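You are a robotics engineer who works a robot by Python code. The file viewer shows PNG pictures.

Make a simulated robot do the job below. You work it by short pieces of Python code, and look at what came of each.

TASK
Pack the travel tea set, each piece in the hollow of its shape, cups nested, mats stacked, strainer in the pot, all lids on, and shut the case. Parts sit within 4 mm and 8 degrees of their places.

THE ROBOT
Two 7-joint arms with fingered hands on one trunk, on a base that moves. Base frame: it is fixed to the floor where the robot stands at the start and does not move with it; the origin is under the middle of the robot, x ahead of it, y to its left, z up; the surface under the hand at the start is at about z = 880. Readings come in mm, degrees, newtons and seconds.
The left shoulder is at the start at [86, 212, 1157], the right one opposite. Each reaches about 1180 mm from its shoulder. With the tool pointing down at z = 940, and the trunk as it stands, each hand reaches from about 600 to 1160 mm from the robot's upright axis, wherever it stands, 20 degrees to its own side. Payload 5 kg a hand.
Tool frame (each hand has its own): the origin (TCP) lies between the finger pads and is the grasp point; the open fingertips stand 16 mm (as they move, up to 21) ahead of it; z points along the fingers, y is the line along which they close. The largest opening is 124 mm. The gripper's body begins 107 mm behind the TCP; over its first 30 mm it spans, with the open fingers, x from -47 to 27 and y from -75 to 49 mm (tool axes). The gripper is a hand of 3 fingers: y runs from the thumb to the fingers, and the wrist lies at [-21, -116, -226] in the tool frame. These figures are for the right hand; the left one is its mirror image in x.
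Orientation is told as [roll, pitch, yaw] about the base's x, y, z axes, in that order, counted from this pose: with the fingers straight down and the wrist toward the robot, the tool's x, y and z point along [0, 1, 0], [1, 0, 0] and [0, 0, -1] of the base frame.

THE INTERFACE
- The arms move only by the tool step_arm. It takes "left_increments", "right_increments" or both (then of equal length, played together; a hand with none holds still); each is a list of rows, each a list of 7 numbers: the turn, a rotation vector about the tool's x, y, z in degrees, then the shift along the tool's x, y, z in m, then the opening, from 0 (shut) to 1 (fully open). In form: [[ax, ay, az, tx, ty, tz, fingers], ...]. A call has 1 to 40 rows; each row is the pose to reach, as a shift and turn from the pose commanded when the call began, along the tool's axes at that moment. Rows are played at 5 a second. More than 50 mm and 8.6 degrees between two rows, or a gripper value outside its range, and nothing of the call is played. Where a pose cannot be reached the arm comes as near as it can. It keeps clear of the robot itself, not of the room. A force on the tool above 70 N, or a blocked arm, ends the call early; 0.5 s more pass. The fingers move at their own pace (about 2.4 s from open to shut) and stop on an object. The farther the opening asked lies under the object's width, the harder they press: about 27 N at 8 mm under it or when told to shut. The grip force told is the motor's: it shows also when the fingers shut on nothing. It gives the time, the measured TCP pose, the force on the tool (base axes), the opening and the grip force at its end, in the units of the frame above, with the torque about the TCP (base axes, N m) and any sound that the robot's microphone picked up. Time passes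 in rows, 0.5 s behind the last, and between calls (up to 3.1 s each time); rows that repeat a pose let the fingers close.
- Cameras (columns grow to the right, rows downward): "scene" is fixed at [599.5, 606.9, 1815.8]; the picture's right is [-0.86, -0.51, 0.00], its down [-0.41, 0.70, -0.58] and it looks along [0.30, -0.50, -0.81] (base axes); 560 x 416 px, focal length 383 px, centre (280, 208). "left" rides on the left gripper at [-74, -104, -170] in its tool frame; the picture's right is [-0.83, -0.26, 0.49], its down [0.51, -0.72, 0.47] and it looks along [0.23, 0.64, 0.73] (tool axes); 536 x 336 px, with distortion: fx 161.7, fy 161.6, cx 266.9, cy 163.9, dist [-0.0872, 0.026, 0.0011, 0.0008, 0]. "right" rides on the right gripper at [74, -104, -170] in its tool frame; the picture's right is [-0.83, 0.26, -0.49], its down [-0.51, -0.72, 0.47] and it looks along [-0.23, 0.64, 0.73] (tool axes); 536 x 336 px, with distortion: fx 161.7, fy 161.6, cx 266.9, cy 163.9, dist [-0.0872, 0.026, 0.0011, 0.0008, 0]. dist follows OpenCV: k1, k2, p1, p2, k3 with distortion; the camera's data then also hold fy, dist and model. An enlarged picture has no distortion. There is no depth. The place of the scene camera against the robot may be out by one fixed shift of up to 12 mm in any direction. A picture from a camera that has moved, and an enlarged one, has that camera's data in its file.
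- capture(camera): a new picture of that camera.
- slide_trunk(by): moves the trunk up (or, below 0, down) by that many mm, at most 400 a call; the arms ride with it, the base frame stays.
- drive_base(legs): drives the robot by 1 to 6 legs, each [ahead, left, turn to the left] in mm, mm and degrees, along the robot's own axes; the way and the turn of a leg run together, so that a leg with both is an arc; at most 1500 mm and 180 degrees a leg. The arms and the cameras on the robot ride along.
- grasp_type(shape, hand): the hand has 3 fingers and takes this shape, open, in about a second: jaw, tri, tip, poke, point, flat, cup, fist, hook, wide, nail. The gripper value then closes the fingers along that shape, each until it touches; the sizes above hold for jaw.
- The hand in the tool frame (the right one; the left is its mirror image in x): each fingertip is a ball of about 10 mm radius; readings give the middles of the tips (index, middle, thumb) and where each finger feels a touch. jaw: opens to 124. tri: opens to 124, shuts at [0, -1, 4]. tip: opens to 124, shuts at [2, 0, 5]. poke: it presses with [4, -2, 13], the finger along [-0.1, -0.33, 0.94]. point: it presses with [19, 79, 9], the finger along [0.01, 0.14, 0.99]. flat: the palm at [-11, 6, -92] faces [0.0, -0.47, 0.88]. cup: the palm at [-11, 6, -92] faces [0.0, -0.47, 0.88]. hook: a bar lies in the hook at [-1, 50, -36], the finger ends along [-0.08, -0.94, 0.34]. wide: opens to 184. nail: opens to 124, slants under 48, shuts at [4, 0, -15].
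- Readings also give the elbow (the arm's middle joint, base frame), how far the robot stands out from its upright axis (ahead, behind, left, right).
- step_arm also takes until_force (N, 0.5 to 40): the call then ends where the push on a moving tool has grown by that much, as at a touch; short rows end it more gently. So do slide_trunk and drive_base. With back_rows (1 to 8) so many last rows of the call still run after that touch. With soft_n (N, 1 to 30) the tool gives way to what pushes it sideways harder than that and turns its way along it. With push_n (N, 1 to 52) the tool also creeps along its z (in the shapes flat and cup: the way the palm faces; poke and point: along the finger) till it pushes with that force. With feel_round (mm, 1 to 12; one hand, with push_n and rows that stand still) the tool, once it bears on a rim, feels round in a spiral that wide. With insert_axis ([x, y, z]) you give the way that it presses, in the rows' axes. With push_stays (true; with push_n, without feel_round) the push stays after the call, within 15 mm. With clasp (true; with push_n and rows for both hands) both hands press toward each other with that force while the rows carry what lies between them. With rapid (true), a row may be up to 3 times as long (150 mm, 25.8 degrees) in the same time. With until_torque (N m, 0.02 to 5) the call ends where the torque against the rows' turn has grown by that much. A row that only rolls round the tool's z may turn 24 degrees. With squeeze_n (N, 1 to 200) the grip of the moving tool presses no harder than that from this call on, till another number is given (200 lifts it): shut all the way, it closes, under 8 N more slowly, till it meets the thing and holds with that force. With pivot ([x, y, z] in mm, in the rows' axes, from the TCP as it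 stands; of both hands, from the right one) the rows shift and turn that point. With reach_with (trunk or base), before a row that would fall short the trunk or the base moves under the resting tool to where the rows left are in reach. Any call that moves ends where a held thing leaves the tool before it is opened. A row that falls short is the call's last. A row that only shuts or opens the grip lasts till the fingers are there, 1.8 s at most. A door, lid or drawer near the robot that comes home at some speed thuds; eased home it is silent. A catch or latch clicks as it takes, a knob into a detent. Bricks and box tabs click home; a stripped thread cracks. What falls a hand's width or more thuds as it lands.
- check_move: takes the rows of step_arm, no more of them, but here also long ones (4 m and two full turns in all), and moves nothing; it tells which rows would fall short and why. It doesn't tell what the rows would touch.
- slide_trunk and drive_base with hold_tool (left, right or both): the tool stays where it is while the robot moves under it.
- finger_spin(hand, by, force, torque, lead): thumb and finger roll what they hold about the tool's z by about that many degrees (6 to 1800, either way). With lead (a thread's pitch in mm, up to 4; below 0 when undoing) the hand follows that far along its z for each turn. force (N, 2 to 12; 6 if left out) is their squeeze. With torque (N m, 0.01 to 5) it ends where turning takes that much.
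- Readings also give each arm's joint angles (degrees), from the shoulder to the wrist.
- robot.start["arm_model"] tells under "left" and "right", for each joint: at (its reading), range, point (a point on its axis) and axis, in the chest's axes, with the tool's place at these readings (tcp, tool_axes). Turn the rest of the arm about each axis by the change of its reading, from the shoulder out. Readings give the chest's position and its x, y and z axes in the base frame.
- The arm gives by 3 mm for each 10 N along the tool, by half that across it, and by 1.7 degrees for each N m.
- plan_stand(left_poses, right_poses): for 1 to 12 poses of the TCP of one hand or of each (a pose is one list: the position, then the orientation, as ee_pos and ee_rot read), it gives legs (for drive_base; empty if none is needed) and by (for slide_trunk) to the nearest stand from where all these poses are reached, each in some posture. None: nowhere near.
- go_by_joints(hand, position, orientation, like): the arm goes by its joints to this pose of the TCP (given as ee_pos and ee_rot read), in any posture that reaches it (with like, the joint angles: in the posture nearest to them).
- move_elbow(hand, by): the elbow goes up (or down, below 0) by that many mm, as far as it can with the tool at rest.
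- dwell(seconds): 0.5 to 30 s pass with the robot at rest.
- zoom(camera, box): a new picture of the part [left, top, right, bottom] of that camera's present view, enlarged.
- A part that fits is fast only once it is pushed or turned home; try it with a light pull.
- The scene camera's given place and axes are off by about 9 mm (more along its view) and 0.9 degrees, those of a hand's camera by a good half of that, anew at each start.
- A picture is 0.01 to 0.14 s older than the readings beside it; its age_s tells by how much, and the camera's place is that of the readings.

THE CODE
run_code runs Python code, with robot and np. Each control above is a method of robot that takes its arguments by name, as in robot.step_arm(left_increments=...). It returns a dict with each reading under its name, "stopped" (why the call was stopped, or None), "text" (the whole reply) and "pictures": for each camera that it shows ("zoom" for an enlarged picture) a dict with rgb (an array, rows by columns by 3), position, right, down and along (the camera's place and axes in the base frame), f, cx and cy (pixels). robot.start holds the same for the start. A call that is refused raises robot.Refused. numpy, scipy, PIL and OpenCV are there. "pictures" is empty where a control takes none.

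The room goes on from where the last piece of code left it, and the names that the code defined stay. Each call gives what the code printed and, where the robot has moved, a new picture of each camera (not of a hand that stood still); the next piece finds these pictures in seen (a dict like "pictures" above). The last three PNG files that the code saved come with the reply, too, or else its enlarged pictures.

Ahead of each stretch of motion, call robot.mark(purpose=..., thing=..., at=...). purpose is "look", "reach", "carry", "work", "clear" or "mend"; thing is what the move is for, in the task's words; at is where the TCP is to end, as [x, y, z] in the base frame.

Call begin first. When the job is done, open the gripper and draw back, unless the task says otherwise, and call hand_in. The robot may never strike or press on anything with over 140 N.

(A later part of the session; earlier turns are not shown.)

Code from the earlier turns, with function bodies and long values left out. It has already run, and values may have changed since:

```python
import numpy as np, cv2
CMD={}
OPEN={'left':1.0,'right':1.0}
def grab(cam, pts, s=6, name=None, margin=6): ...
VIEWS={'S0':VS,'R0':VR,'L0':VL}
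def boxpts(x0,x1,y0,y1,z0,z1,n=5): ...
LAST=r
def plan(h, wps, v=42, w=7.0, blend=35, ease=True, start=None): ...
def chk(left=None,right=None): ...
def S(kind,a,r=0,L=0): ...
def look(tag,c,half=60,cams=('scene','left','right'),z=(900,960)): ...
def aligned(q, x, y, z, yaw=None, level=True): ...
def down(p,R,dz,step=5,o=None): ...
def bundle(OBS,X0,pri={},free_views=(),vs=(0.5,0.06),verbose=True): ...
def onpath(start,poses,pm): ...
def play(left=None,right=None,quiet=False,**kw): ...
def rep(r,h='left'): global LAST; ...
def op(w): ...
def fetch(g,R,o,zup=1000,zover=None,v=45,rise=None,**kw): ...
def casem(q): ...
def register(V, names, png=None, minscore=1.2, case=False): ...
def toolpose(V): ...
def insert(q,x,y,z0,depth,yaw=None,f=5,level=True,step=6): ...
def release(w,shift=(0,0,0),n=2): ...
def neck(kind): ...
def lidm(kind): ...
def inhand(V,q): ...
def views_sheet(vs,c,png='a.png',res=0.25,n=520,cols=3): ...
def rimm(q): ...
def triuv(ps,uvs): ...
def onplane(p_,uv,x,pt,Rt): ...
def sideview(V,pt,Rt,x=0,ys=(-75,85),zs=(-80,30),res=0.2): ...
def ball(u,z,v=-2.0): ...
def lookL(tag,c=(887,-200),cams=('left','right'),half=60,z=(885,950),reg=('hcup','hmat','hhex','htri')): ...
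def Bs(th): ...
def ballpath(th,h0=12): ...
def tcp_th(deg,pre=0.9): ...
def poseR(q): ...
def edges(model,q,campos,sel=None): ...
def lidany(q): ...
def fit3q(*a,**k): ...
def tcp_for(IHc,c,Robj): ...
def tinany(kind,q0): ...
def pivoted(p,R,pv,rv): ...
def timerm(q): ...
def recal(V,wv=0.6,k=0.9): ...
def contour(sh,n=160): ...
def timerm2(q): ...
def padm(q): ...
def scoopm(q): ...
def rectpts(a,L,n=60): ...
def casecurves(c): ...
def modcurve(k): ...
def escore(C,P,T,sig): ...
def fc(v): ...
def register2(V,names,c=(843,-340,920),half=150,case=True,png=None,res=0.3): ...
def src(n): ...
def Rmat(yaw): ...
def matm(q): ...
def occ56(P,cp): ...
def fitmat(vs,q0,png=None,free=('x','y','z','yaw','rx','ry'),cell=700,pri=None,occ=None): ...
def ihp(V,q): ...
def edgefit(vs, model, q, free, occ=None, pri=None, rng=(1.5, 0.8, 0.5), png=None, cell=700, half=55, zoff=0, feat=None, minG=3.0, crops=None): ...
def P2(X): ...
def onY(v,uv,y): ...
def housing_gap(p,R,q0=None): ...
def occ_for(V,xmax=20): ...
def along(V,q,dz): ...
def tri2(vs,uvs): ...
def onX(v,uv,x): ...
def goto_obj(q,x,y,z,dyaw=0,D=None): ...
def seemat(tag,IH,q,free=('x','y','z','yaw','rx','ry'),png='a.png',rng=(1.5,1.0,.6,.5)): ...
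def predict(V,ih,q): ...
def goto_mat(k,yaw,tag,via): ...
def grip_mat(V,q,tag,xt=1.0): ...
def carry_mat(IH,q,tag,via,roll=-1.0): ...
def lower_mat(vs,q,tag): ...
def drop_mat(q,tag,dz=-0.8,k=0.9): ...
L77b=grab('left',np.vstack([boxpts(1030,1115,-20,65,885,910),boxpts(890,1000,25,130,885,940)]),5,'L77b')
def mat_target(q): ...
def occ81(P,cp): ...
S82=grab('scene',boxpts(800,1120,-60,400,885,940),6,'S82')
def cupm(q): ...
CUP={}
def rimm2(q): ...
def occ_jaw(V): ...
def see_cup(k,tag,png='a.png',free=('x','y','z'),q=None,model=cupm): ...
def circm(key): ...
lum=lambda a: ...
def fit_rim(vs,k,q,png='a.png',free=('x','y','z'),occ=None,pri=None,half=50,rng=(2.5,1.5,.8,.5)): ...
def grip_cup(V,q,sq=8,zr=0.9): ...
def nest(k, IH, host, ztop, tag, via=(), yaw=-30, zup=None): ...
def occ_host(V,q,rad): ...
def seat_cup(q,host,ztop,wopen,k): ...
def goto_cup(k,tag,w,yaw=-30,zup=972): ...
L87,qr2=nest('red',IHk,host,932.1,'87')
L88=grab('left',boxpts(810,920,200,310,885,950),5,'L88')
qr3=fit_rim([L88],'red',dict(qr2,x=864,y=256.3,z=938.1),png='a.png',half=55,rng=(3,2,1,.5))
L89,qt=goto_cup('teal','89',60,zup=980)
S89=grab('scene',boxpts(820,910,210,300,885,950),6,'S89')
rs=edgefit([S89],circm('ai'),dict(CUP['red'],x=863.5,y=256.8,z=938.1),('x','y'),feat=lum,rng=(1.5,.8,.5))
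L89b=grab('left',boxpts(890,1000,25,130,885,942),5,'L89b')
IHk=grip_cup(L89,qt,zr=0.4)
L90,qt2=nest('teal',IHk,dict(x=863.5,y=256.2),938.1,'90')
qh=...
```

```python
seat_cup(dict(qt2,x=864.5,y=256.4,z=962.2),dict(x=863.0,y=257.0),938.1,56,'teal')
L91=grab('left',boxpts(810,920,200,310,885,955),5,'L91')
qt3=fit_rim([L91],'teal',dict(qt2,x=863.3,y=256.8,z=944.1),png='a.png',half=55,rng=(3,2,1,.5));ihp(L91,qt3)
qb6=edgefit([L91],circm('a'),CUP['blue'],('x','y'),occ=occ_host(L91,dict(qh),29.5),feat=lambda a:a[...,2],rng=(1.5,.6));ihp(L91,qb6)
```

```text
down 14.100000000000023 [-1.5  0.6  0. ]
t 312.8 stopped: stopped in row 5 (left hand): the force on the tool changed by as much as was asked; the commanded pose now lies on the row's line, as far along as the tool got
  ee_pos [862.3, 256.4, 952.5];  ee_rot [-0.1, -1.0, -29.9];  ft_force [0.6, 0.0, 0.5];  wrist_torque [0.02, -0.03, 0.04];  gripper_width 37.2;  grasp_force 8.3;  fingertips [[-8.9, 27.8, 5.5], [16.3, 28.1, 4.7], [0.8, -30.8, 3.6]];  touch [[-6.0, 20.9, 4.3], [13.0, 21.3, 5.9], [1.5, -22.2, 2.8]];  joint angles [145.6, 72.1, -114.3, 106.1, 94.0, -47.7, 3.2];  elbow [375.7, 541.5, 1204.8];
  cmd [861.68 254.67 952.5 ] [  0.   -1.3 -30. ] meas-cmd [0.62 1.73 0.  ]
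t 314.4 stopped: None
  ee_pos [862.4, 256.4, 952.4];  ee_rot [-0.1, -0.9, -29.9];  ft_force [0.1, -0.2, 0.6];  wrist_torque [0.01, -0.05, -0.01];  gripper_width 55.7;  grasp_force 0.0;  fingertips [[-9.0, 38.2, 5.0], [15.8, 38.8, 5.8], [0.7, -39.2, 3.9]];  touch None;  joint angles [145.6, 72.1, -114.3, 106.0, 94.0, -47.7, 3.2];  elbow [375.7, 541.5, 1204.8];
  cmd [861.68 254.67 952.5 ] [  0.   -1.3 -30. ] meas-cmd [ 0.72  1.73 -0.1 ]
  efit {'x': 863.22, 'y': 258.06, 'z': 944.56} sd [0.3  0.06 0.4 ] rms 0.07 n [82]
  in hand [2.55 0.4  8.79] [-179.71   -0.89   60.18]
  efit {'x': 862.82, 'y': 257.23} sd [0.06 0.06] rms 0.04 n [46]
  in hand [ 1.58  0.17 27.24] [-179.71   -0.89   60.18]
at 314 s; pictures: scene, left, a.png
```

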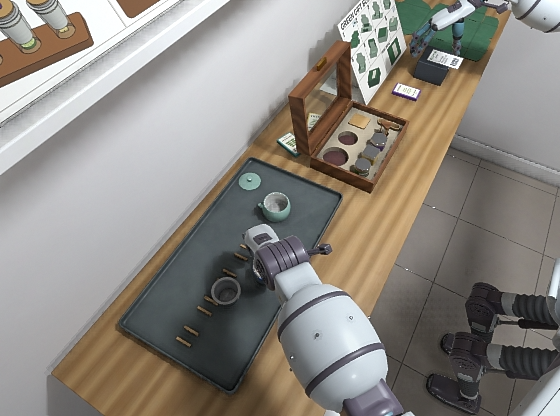

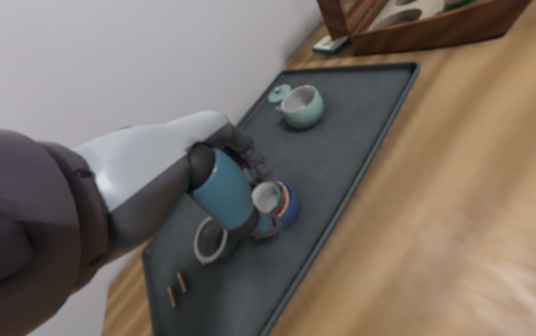

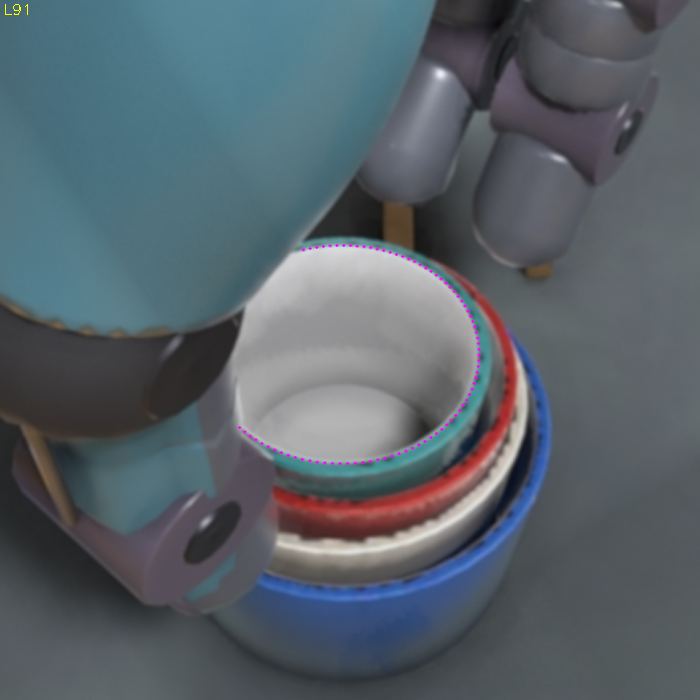

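```python
a,b=inhand(L91,qb6);p,R=CMD['left'];p1=p+R[:,0]*(a[0]-2.0)+R[:,1]*(a[1]+0.8+0.3)
robot.mark(purpose='reach',thing='nested cups',at=list(map(float,p1-[0,0,27])))
r=play([(p,R,op(79))]+[(p1-[0,0,z],R,op(79)) for z in(5,14,22,27)])
L92=grab('left',boxpts(810,920,200,310,885,955),5,'L92')
qt4=fit_rim([L92],'teal',dict(qt3),png='a.png',half=55,rng=(3,2,1,.5));ihp(L92,qt4)
qb7=edgefit([L92],circm('a'),dict(qb6,z=qt4['z']-18.2),('x','y'),occ=occ_host(L92,dict(qh),29.5),feat=lambda a:a[...,2],rng=(1.5,.6),png='b.png');ihp(L92,qb7)
```

```text
t 316.3 stopped: None
  ee_pos [863.4, 253.9, 925.4];  ee_rot [-0.1, -0.9, -29.8];  ft_force [1.3, -0.1, 0.8];  wrist_torque [0.01, -0.01, 0.0];  gripper_width 76.9;  grasp_force 0.0;  fingertips [[-8.9, 49.2, 5.5], [16.2, 50.0, 5.3], [1.3, -50.3, 2.6]];  touch None;  joint angles [143.0, 72.0, -114.6, 106.1, 92.2, -45.3, 3.7];  elbow [381.9, 540.4, 1198.9];
  cmd [862.57 253.67 925.53] [  0.   -1.3 -30. ] meas-cmd [ 0.83  0.23 -0.13]
  efit {'x': 864.11, 'y': 256.36, 'z': 942.79} sd [0.37 0.06 0.45] rms 0.05 n [71]
  in hand [  3.06   0.07 -18.87] [-179.71   -0.8    60.11]
  efit {'x': 863.56, 'y': 255.59} sd [0.05 0.05] rms 0.11 n [52]
  in hand [ 2.07 -0.28 -0.68] [-179.71   -0.8    60.11]
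at 316 s; pictures: scene, left, a.png, b.png
```

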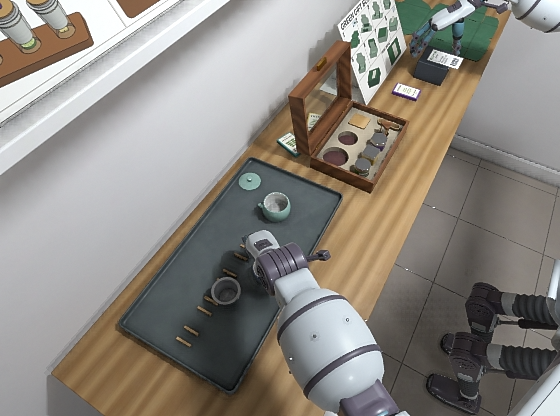

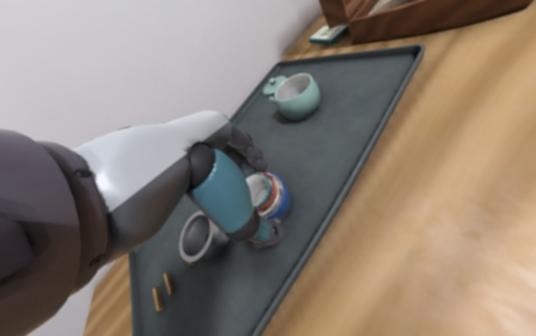

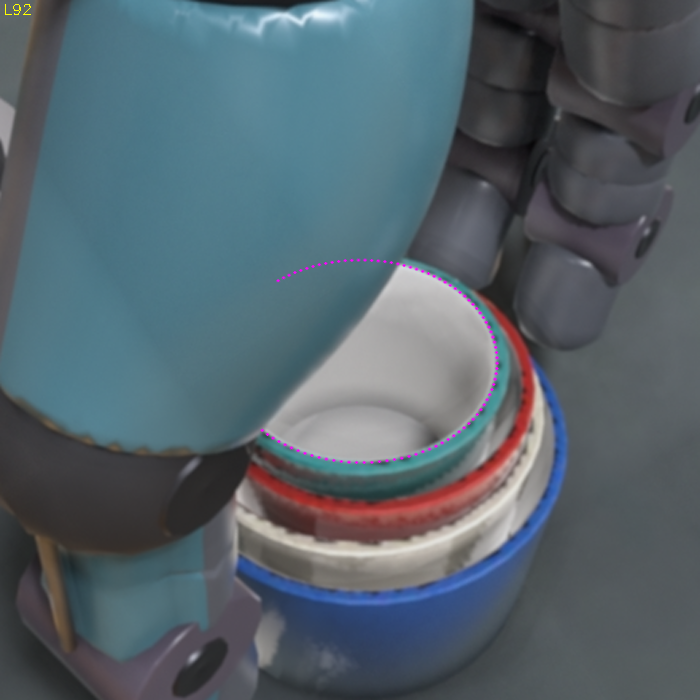

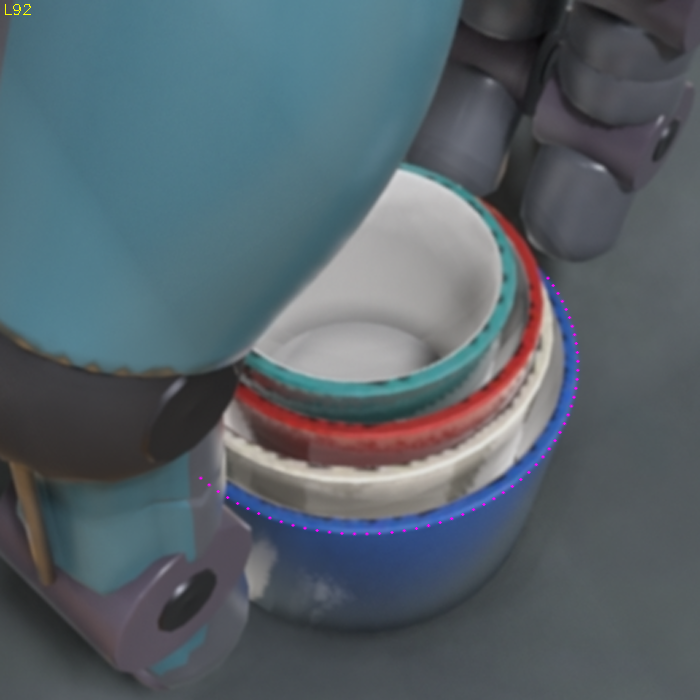

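```python
p,R=CMD['left']
r=play([(p+R[:,1]*0.3,R,0.0)]*3,squeeze_n=12)
IHb=(np.array([2.1,-0.6,-0.7]),None)
Re=Rmat(-75);e=np.array([888.5,-286.9,951.0])-Re@IHb[0];p,R=CMD['left']
rows=plan('left',[((p[0],p[1],998),None),((872,-60,1000),Rmat(-62)),((e[0],e[1],992),Re),(e,Re)],v=38,blend=25)
print(len(rows));chk(rows)
robot.mark(purpose='carry',thing='nested cups',at=list(map(float,e-[0,0,23])))
if LAST['left_grasp_force']>6 and all(t is not None for t in LAST['left_touch']):
    r=play(rows)
    L93=look('93',(888,-287),half=70,cams=('left','right'),z=(900,975))
    for V in L93: register2(V,['hcup','hpot'])
    views_sheet(L93,(888,-287,935),'a.png',res=0.18,n=780,cols=2)
```

```text
t 318.0 stopped: None
  ee_pos [863.1, 254.0, 925.6];  ee_rot [-0.1, -0.9, -29.9];  ft_force [0.2, 0.5, 0.0];  wrist_torque [0.03, 0.02, 0.0];  gripper_width 58.7;  grasp_force 11.9;  fingertips [[-8.9, 38.3, 4.3], [16.5, 36.3, 4.2], [0.7, -43.1, 3.2]];  touch [[-7.7, 31.2, 5.0], [12.9, 30.7, 4.4], [-1.3, -35.3, 2.1]];  joint angles [143.0, 72.1, -114.6, 106.1, 92.2, -45.3, 3.7];  elbow [381.9, 540.4, 1198.9];
  cmd [862.83 253.52 925.54] [  0.   -1.3 -30. ] meas-cmd [0.27 0.48 0.06]
19
every row is in reach
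left fingertips at the last pose, as now bent (base frame): [[888.0, -327.0, 946.0], [911.0, -319.0, 946.0], [875.0, -246.0, 947.0]]
t 322.3 stopped: None
  ee_pos [886.9, -288.3, 952.0];  ee_rot [-0.3, -1.5, -74.8];  ft_force [0.0, -0.2, -2.2];  wrist_torque [0.01, 0.03, 0.01];  gripper_width 57.6;  grasp_force 11.9;  fingertips [[-9.1, 36.7, 4.5], [16.5, 36.3, 4.2], [-0.3, -42.3, 3.7]];  touch [[-5.7, 31.2, 4.2], [12.6, 30.6, 4.0], [-0.7, -35.0, 2.8]];  joint angles [133.5, 19.5, -102.3, 87.1, 109.0, -44.1, -13.0];  elbow [664.7, 220.5, 1230.1];
  cmd [ 886.63 -288.04  950.31] [  0.   -1.3 -75. ] meas-cmd [ 0.27 -0.26  1.69]
L93 reg2 [-0.87  0.49 -0.17 -0.03 -0.01  0.  ]
R93 reg2 [ 0.09  0.06 -0.43  0.01  0.01  0.01]
at 322 s; pictures: scene, left, a.png
```

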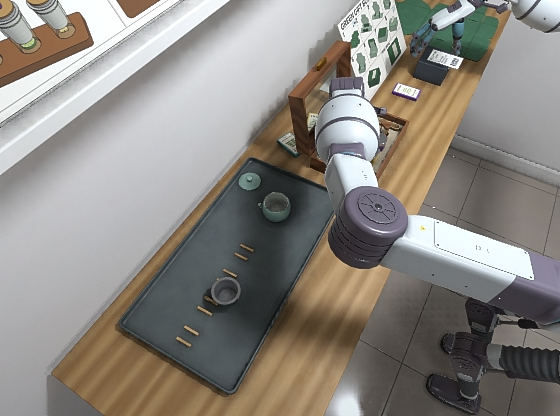

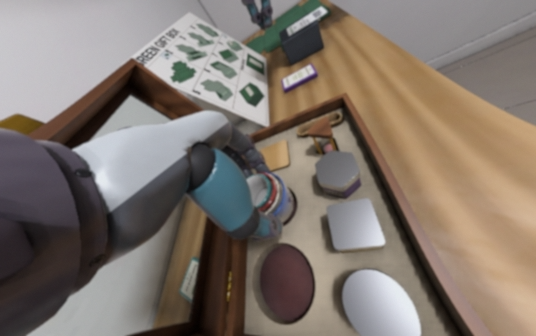

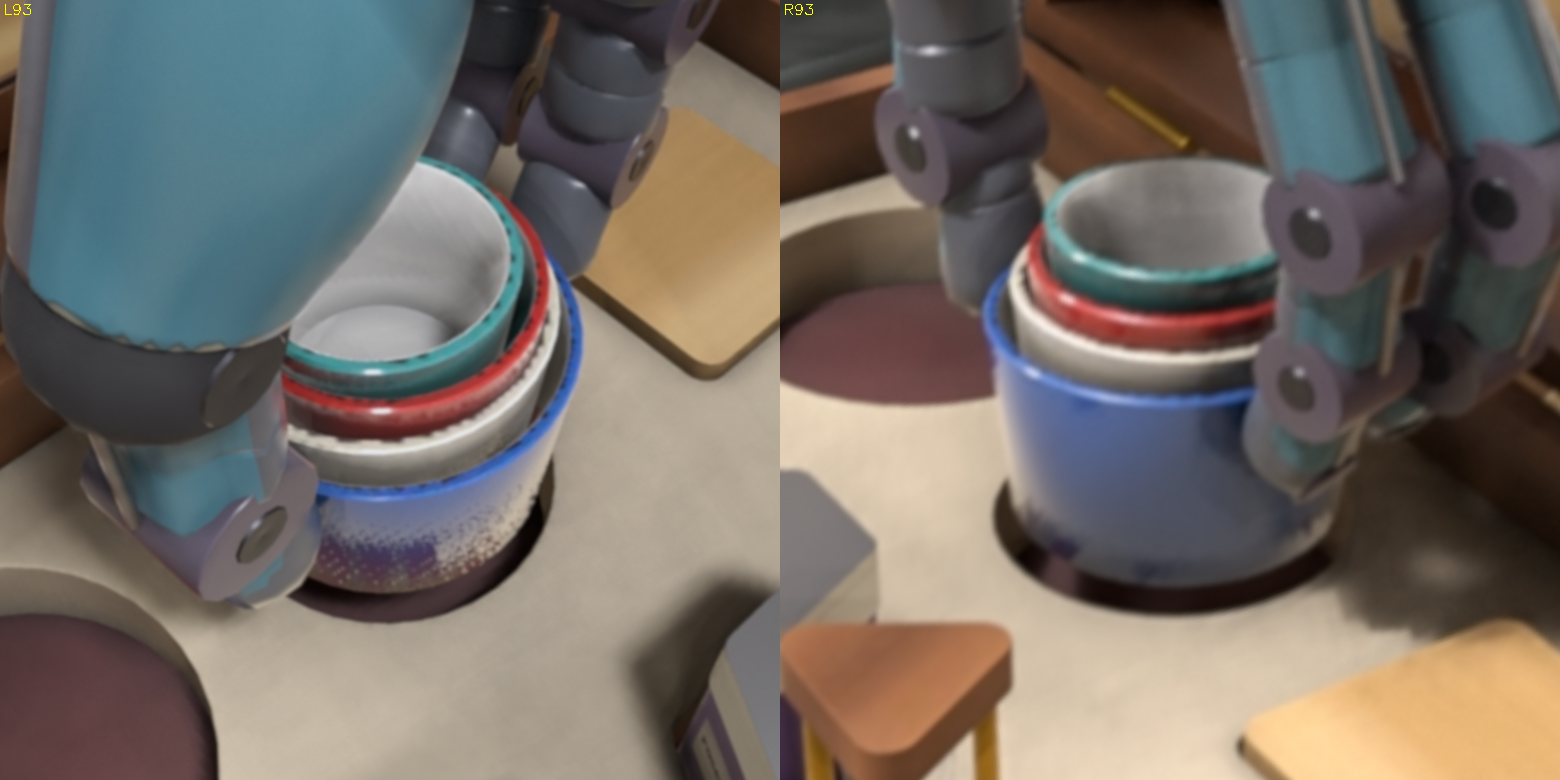

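```python
for V in L93: register2(V,['hcup','hpot'])
def bluem(q): return [('front',S('circ',q['a']),0),('front',S('circ',q['ab']),-q['h']),('sil',S('circ',q['a']),[(q['ab'],-q['h']+1),(q['a'],-1)],12)]
q0=predict(L93[0],(IHb[0],inhand(L92,qb7)[1]),dict(CUP['blue']));q0['yaw']=0
q93=fit3q(L93,bluem,q0,('x','y','z','rx','ry','ab'),half=60,zoff=-15,occ=occ_jaw(L93[0]),png='a.png',cell=780,search=1.5);ihp(L93[0],q93)
print('bottom centre',np.array([q93['x'],q93['y'],q93['z']])+poseR(q93)@[0,0,-39.5])
```

```text
L93 reg2 [-0.9   0.45 -0.18 -0.03 -0.01  0.  ]
R93 reg2 [ 0.08  0.05 -0.43  0.01  0.01  0.01]
  predicted [ 889.06 -286.66  952.67] [ -0.7   -0.05 -44.86]
  fit {'x': 889.55, 'y': -286.63, 'z': 950.81, 'yaw': 0.0, 'a': 34.0, 'ai': 32.0, 'ab': 29.31, 'h': 39.5, 'rx': -1.07, 'ry': 1.02}
  in hand [ 2.57 -0.55  1.17] [-179.6    -1.43   15.22]
bottom centre [ 888.84 -287.36  911.32]
at 322 s; pictures: a.png
```

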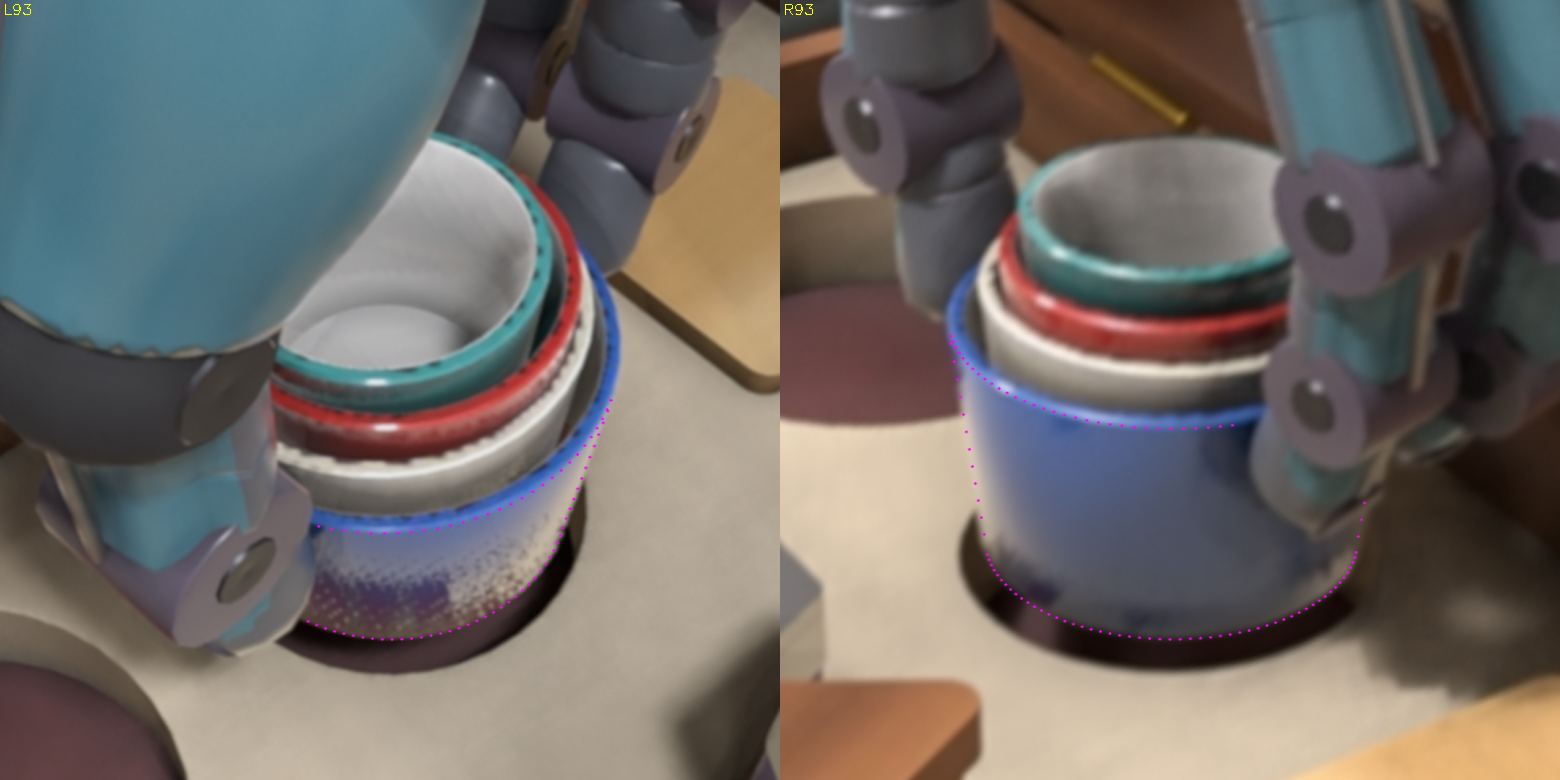

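```python
p,R=CMD['left'];d=np.array([-0.9,0.1,0])
r=play([(p+d-[0,0,z],R,0.0) for z in(5,10,15,19,21.5,23.5,25,26.5)],until_force=4.0)
print('went down',p[2]-CMD['left'][0][2]);p,R=CMD['left']
robot.mark(purpose='clear',thing='nested cups',at=list(map(float,p)))
if 20<950.31-p[2]<27:
    r=play([(p,R,op(75))]*2,squeeze_n=200)
L94=look('94',(888,-287),half=70,cams=('left','right'),z=(900,960))
for V in L94: register2(V,['hpot'])
qb94=fit3q(L94,lambda q:[('front',S('circ',q['a']),0),('front',S('circ',q['ai']),0)],dict(q93,x=888.4,y=-286.9,z=927.8,rx=0,ry=0),('x','y','z','rx','ry'),half=60,zoff=0,occ=occ_jaw(L94[0]),png='a.png',cell=780)
qt94=fit_rim(L94,'teal',dict(CUP['teal'],x=889,y=-286.8,z=946),png='b.png',free=('x','y','z','rx','ry'))
```

```text
t 324.6 stopped: stopped in row 8 (left hand): the force on the tool changed by as much as was asked; the commanded pose now lies on the row's line, as far along as the tool got
  ee_pos [885.4, -287.8, 927.4];  ee_rot [-0.3, -1.3, -74.8];  ft_force [0.3, -0.7, -1.7];  wrist_torque [0.01, 0.01, -0.02];  gripper_width 57.5;  grasp_force 11.7;  fingertips [[-8.2, 37.7, 4.9], [16.5, 36.3, 4.2], [-0.3, -42.3, 3.7]];  touch [[-7.0, 30.8, 4.0], [13.4, 29.1, 4.1], [-0.9, -35.3, 2.4]];  joint angles [132.4, 19.4, -103.5, 87.4, 107.8, -42.5, -12.8];  elbow [666.4, 219.3, 1218.5];
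  cmd [ 885.73 -287.94  927.4 ] [  0.   -1.3 -75. ] meas-cmd [-0.33  0.14  0.  ]
went down 22.913792573617798
t 325.9 stopped: None
  ee_pos [885.4, -287.9, 927.4];  ee_rot [-0.2, -1.5, -74.8];  ft_force [0.5, -0.2, -0.6];  wrist_torque [-0.01, 0.0, 0.0];  gripper_width 77.1;  grasp_force 0.1;  fingertips [[-7.9, 48.8, 4.5], [16.6, 46.4, 5.2], [0.4, -49.8, 3.5]];  touch None;  joint angles [132.4, 19.5, -103.5, 87.5, 107.8, -42.4, -12.8];  elbow [663.9, 221.7, 1222.1];
  cmd [ 885.73 -287.94  927.4 ] [  0.   -1.3 -75. ] meas-cmd [-0.33  0.04  0.  ]
L94 reg2 [-1.05 -0.9  -0.13  0.03 -0.02 -0.  ]
R94 reg2 [ 0.11  0.14 -0.56  0.01  0.01  0.01]
  fit {'x': 887.04, 'y': -287.34, 'z': 930.29, 'yaw': 0.0, 'a': 34.0, 'ai': 32.0, 'ab': 29.31, 'h': 39.5, 'rx': -0.55, 'ry': 0.39}
  efit {'x': 888.86, 'y': -285.72, 'z': 946.24, 'rx': -0.2, 'ry': -0.38} sd [0.05 0.05 0.05 0.15 0.2 ] rms 0.12 n [67, 79]
at 326 s; pictures: scene, left, a.png, b.png
```

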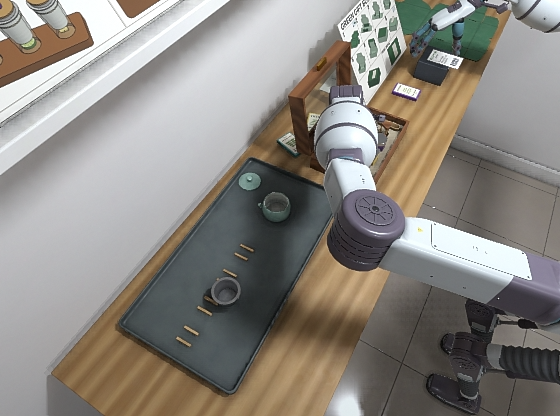

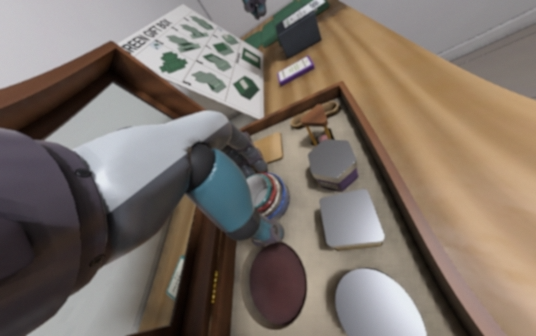

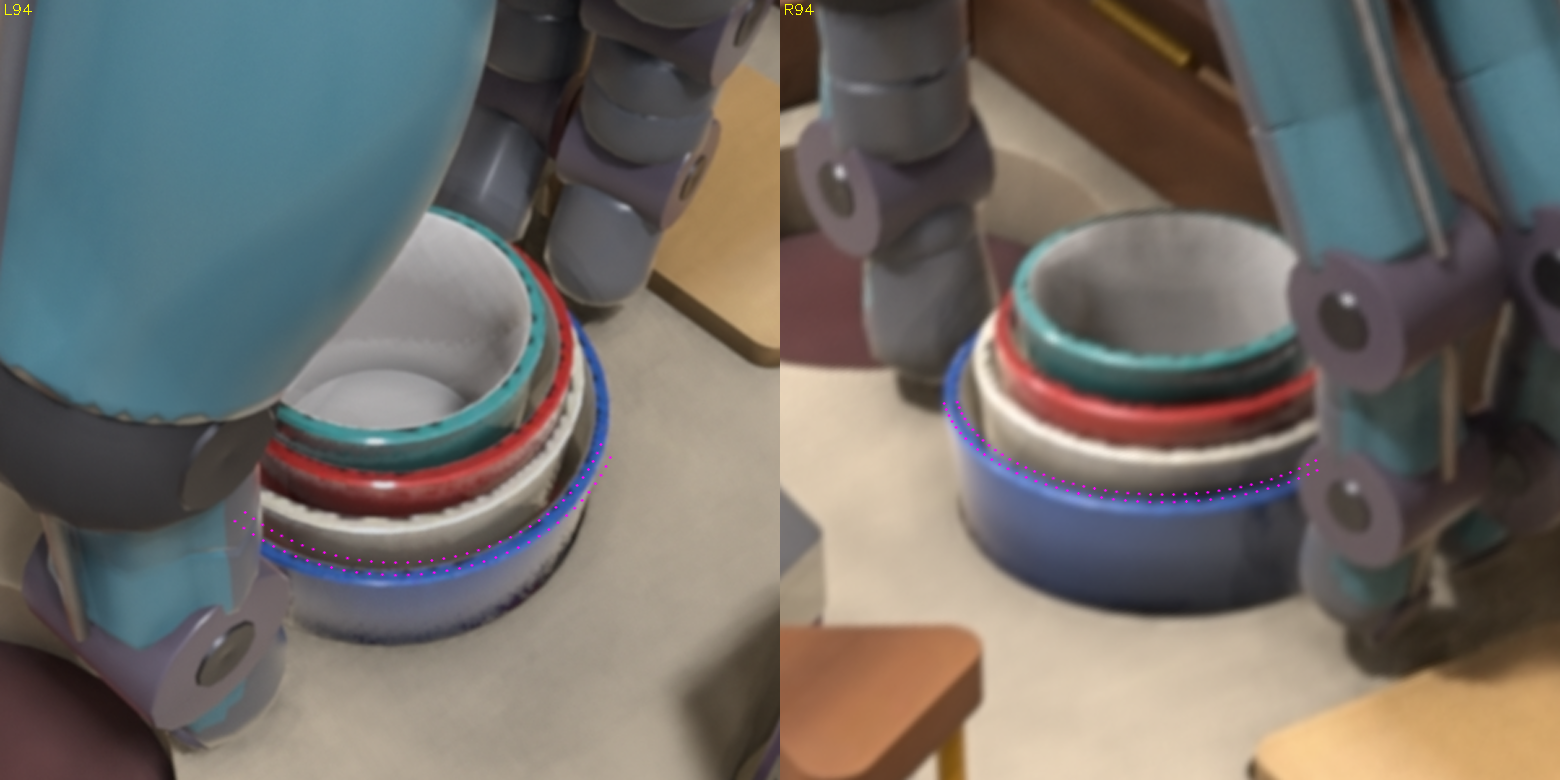

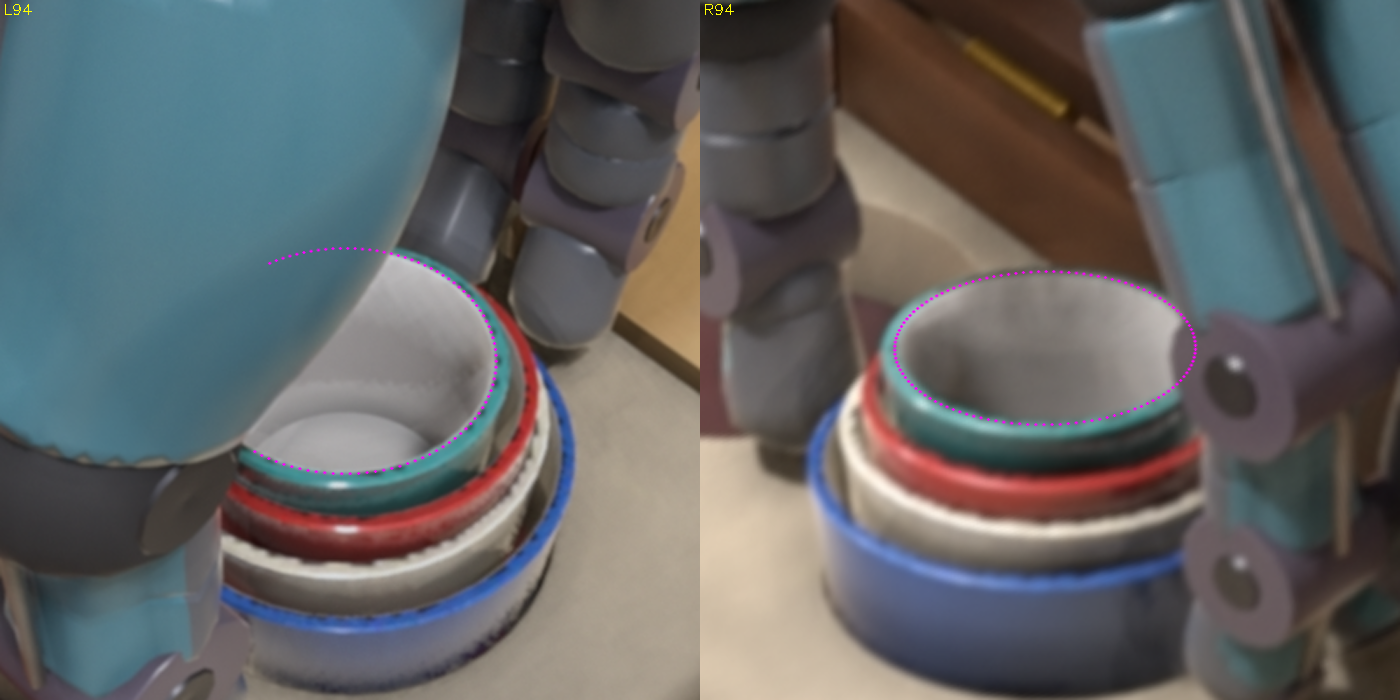

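```python
S95=grab('scene',boxpts(860,1120,-30,410,885,945),6,'S95')
qp=fit3q([S95,S82,L89b,L77b],rimm2,dict(x=941,y=77,z=938,yaw=0,a=35.4,ai=33.3,rx=0,ry=0),('x','y','z','a','ai'),half=62,zoff=-20,png='a.png',cell=520,search=1.5)
views_sheet([S95,L89b],(941,77,912),'b.png',res=0.17,n=780,cols=2)
cands=[k for k,V in VIEWS.items() if V.cam=='left'];print(cands)
```

```text
  fit {'x': 942.56, 'y': 75.38, 'z': 940.0, 'yaw': 0.0, 'a': 34.32, 'ai': 34.32, 'rx': 0.0, 'ry': 0.0}
['L0', 'L1', 'L2', 'L3', 'L4', 'L5', 'L6', 'L7', 'L8', 'L9', 'L10', 'L11', 'L12', 'L13', 'L15', 'L16', 'L17', 'L18', 'L19', 'L20', 'L21', 'L22', 'L23', 'L24', 'L25', 'L26', 'L27', 'L28', 'L29', 'L30', 'L31', 'L32', 'L33', 'L34', 'L35', 'L36', 'L37', 'L38', 'L40', 'L41', 'L42', 'L43', 'L44', 'L45', 'L46', 'L47', 'L48', 'L49', 'L50', 'L51', 'L53', 'L54', 'L55', 'L56', 'L57', 'L58', 'L59', 'L60', 'L61', 'L62', 'L63', 'L64', 'L65', 'L66', 'L67', 'L68', 'L69', 'L70', 'L71', 'L72', 'L73', 'L74', 'L75', 'L76', 'L77', 'L77b', 'L78', 'L79', 'L80', 'L81', 'L83', 'L84', 'L85', 'L86', 'L87', 'L88', 'L89', 'L89b', 'L90', 'L91', 'L92', 'L93', 'L94']
at 326 s; pictures: a.png, b.png
```

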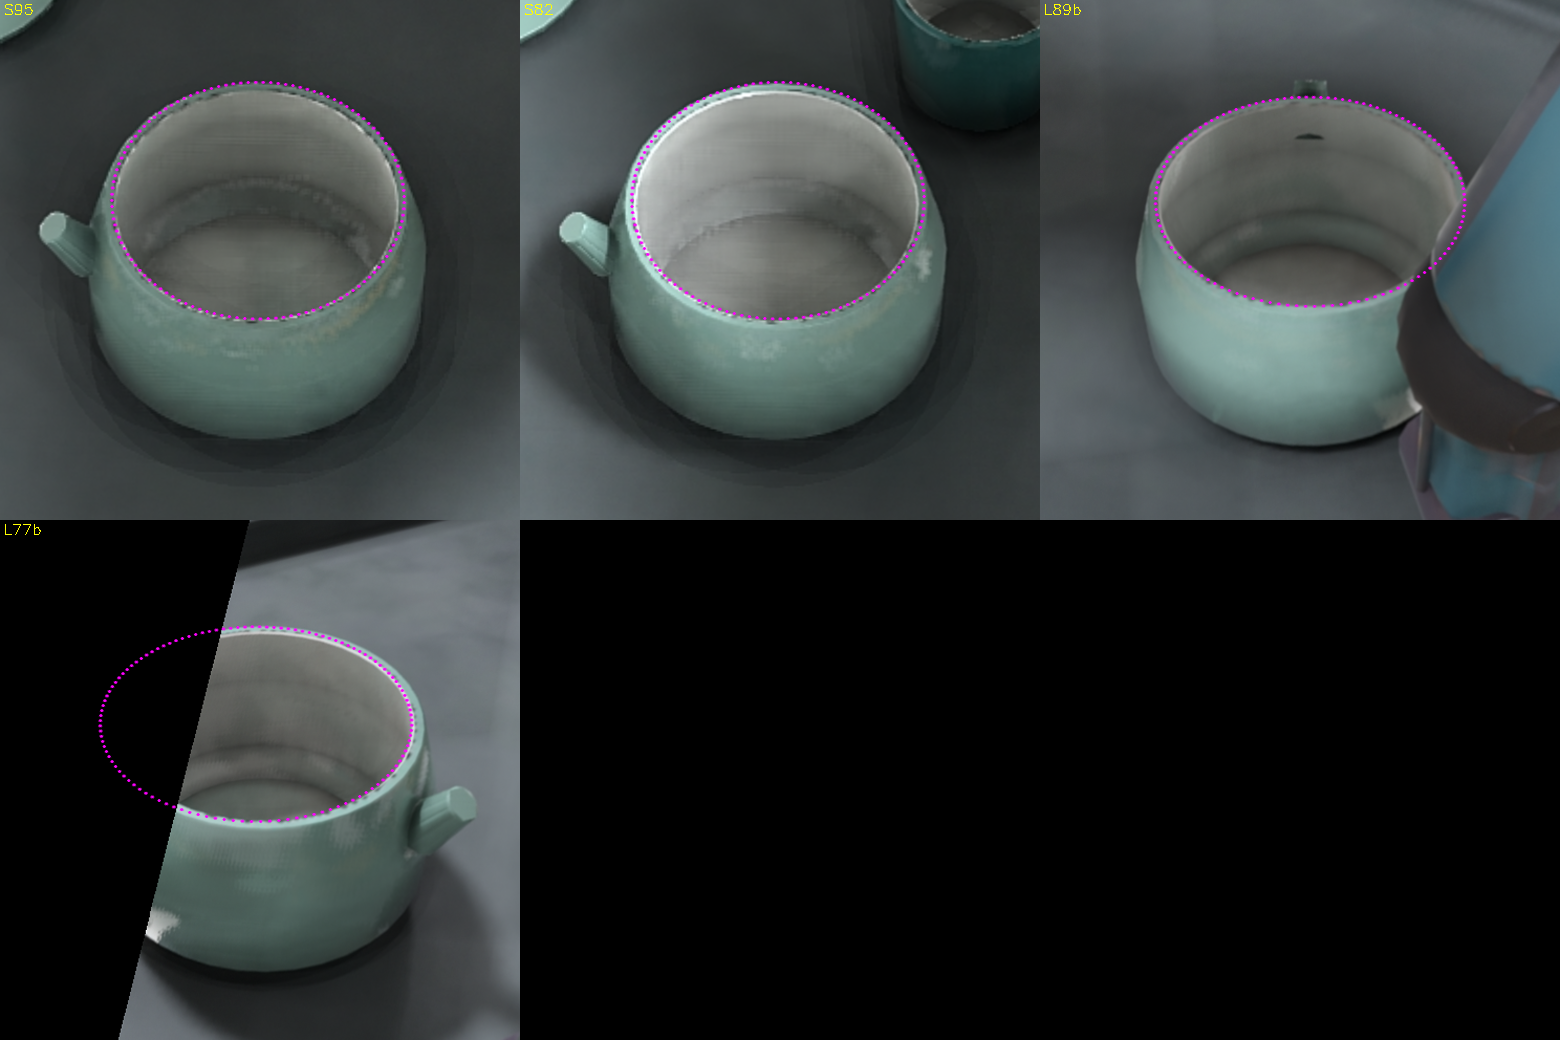

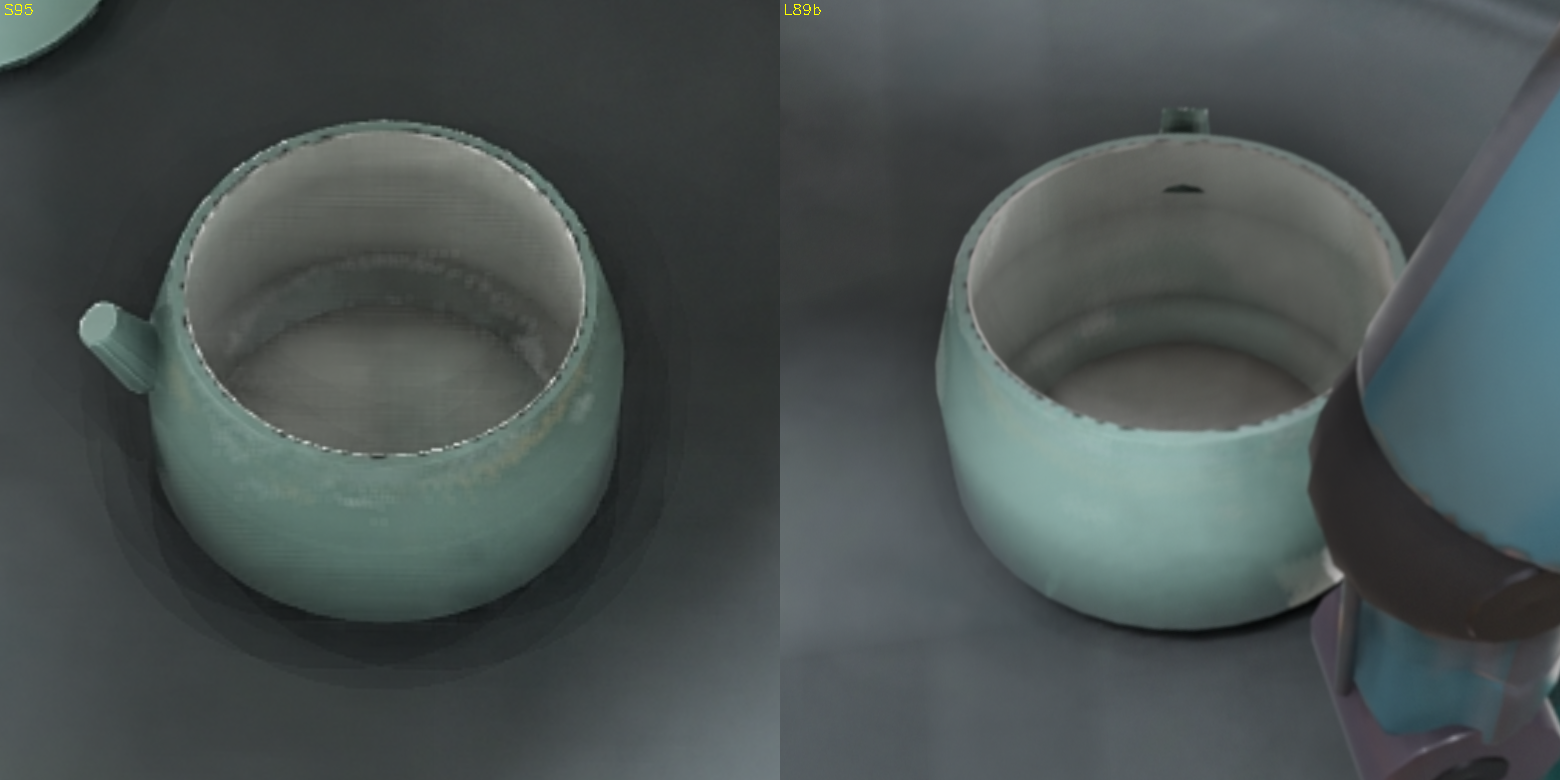

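```python
notgreen=lambda a:(a[...,0]-a[...,1])/(a.sum(-1)+60)*600
isgreen=lambda a:-notgreen(a)
def occ_views(vs):
    fs=[(V.pose()[0],occ_jaw(V)) for V in vs if V.cam=='left']
    def occ(P,cp):
        for c,f in fs:
            if np.linalg.norm(c-cp)<5: return f(P,cp)
        return np.zeros(len(P),bool)
    return occ
qp=edgefit([S82,L89b,L77b],circm('ai'),dict(x=942,y=76,z=939.3,yaw=0,a=35.4,ai=33.3,rx=0,ry=0),('x','y','z','ai'),occ=occ_views([L89b]),feat=notgreen,rng=(1.5,1,.6),png='a.png',cell=520,half=50)
def potm(q):
    pr=[(q['r0'],-q['h']),(q['r1'],q['z1']),(q['r2'],q['z2']),(q['a'],0)]
    return [('back',S('circ',q['a']),0,-0.22),('sil',S('circ',q['a']),pr[1:3],12),('sil',S('circ',q['a']),pr[2:4],12),('front',S('circ',q['r1']),q['z1'],0.05)]
qp.update(h=qp['z']-886.6,r0=34,r1=39,z1=-41,r2=40,z2=-20)
qp2=edgefit([S82,L89b,L77b],potm,qp,('a','r1','z1','r2','z2'),occ=occ_views([L89b]),feat=lambda a:a[...,1]+isgreen(a),rng=(2,1.2,.6),png='b.png',cell=520,half=58,zoff=-22)
```

```text
efit {'x': 942.45, 'y': 76.24, 'z': 938.77, 'ai': 33.58} sd [0.04 0.05 0.06 0.03] rms 0.22 n [120, 62, 60]
  efit {'a': 35.66, 'r1': 39.68, 'z1': -40.55, 'r2': 40.39, 'z2': -17.98} sd [0.04 0.08 0.17 0.11 0.64] rms 0.24 n [143, 84, 81]
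at 326 s; pictures: a.png, b.png
```

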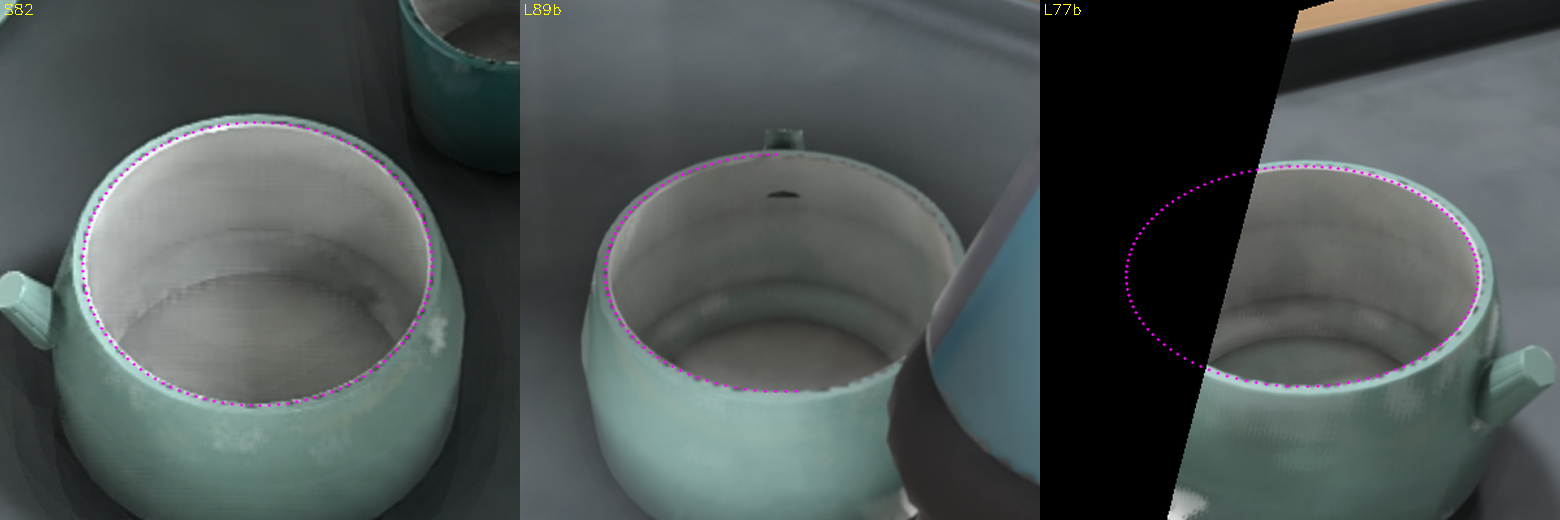

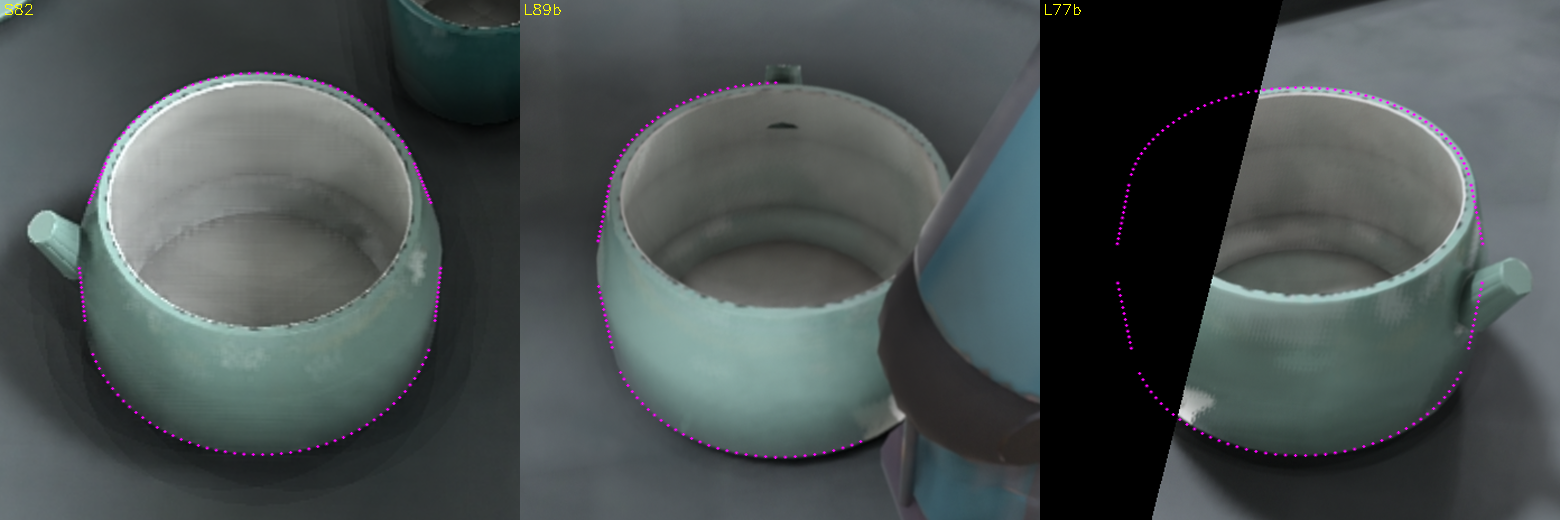

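```python
POT=dict(qp2,a=35.5,ai=33.5,r1=39.7,r2=40.2,z1=-40.5,z2=-18,h=52.0,z=938.7)
p,R=CMD['left']
robot.mark(purpose='clear',thing='nested cups',at=[880.,-270.,990.])
r=play(plan('left',[((p[0],p[1],968),None),((880,-268,992),Rmat(-70))],v=30,blend=15),squeeze_n=200)
r=robot.grasp_type(shape='tip',hand='left');OPEN['left']=1.0
Rp=Rmat(-44);g=np.array([POT['x'],POT['y'],922.3])-Rp[:,0]*0.4+Rp[:,1]*0.4
rows=plan('left',[((876,-70,998),Rmat(-52),op(92)),((g[0],g[1],985),Rp,op(92)),(g,Rp,op(92))],v=38,blend=22)
print(len(rows));chk(rows)
robot.mark(purpose='reach',thing='pot',at=list(map(float,g)))
r=play(rows)
def occ_tip(V):
    pt,Rt=toolpose(V);ft=np.array(V.rd['left_fingertips']);th=ft[2];f=ft[0]
    bl=[(th,11.5),(th+[0,-8,-21],14),(th+[0,-10,-45],16),(th+[3,-6,-65],26),(th+[6,0,-85],33),(th+[8,5,-105],36),(f,10.5),(f+[0,8,-20],13),(f+[0,17,-45],14),(np.array([14,5,-38.]),15),(np.array([14,36,-38.]),15),(np.array([14,20,-38.]),12)]
    def occ(P,cp):
        L=(P-pt)@Rt;c_=Rt.T@(cp-pt);out=np.zeros(len(P),bool)
        for b,r in bl:
            d=L-c_;t=np.clip(((b-c_)*d).sum(1)/(d*d).sum(1),0,1);out|=np.linalg.norm(c_+t[:,None]*d-b,axis=1)<r
        return out
    return occ
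L96=grab('left',boxpts(885,1000,20,135,885,945),5,'L96')
q96=edgefit([L96],circm('ai'),POT,('x','y','z'),occ=occ_tip(L96),feat=notgreen,rng=(2.5,1.5,1,.6),png='a.png',cell=800,half=62);ihp(L96,q96);print(toolpose(L96)[0])
```

```text
t 327.4 stopped: None
  ee_pos [877.9, -267.4, 991.1];  ee_rot [-0.1, -1.2, -70.1];  ft_force [-0.1, -0.6, 0.3];  wrist_torque [-0.04, 0.0, 0.02];  gripper_width 77.1;  grasp_force 0.1;  fingertips [[-7.9, 48.8, 4.5], [16.6, 46.4, 5.2], [0.2, -48.8, 4.5]];  touch None;  joint angles [138.1, 22.2, -102.9, 90.9, 107.6, -44.7, -5.5];  elbow [650.5, 245.1, 1260.2];
  cmd [ 880. -268.  992.] [  0.   -1.3 -70. ] meas-cmd [-2.1  0.6 -0.9]
13
every row is in reach
left fingertips at the last pose, as now bent (base frame): [[994.0, 27.0, 920.0], [948.0, 89.0, 976.0], [891.0, 126.0, 918.0]]
t 331.3 stopped: None
  ee_pos [943.5, 76.5, 921.4];  ee_rot [0.0, -1.2, -44.1];  ft_force [-1.0, -0.4, 0.8];  wrist_torque [0.01, 0.0, 0.0];  gripper_width 90.7;  grasp_force 0.1;  fingertips [[0.6, 55.6, 4.6], [13.0, -3.5, -56.7], [-0.1, -56.9, 2.6]];  touch None;  joint angles [138.5, 50.9, -112.7, 96.3, 100.5, -40.4, -2.6];  elbow [526.8, 446.0, 1225.9];
  cmd [942.46  75.67 922.31] [  0.   -1.3 -44. ] meas-cmd [ 1.04  0.83 -0.91]
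  efit {'x': 941.45, 'y': 75.93, 'z': 939.33} sd [0.25 0.14 0.34] rms 0.06 n [66]
  in hand [ -0.83   0.43 -17.89] [-179.22   -1.16   45.86]
[942.08  76.59 921.45]
at 331 s; pictures: scene, left, a.png
```

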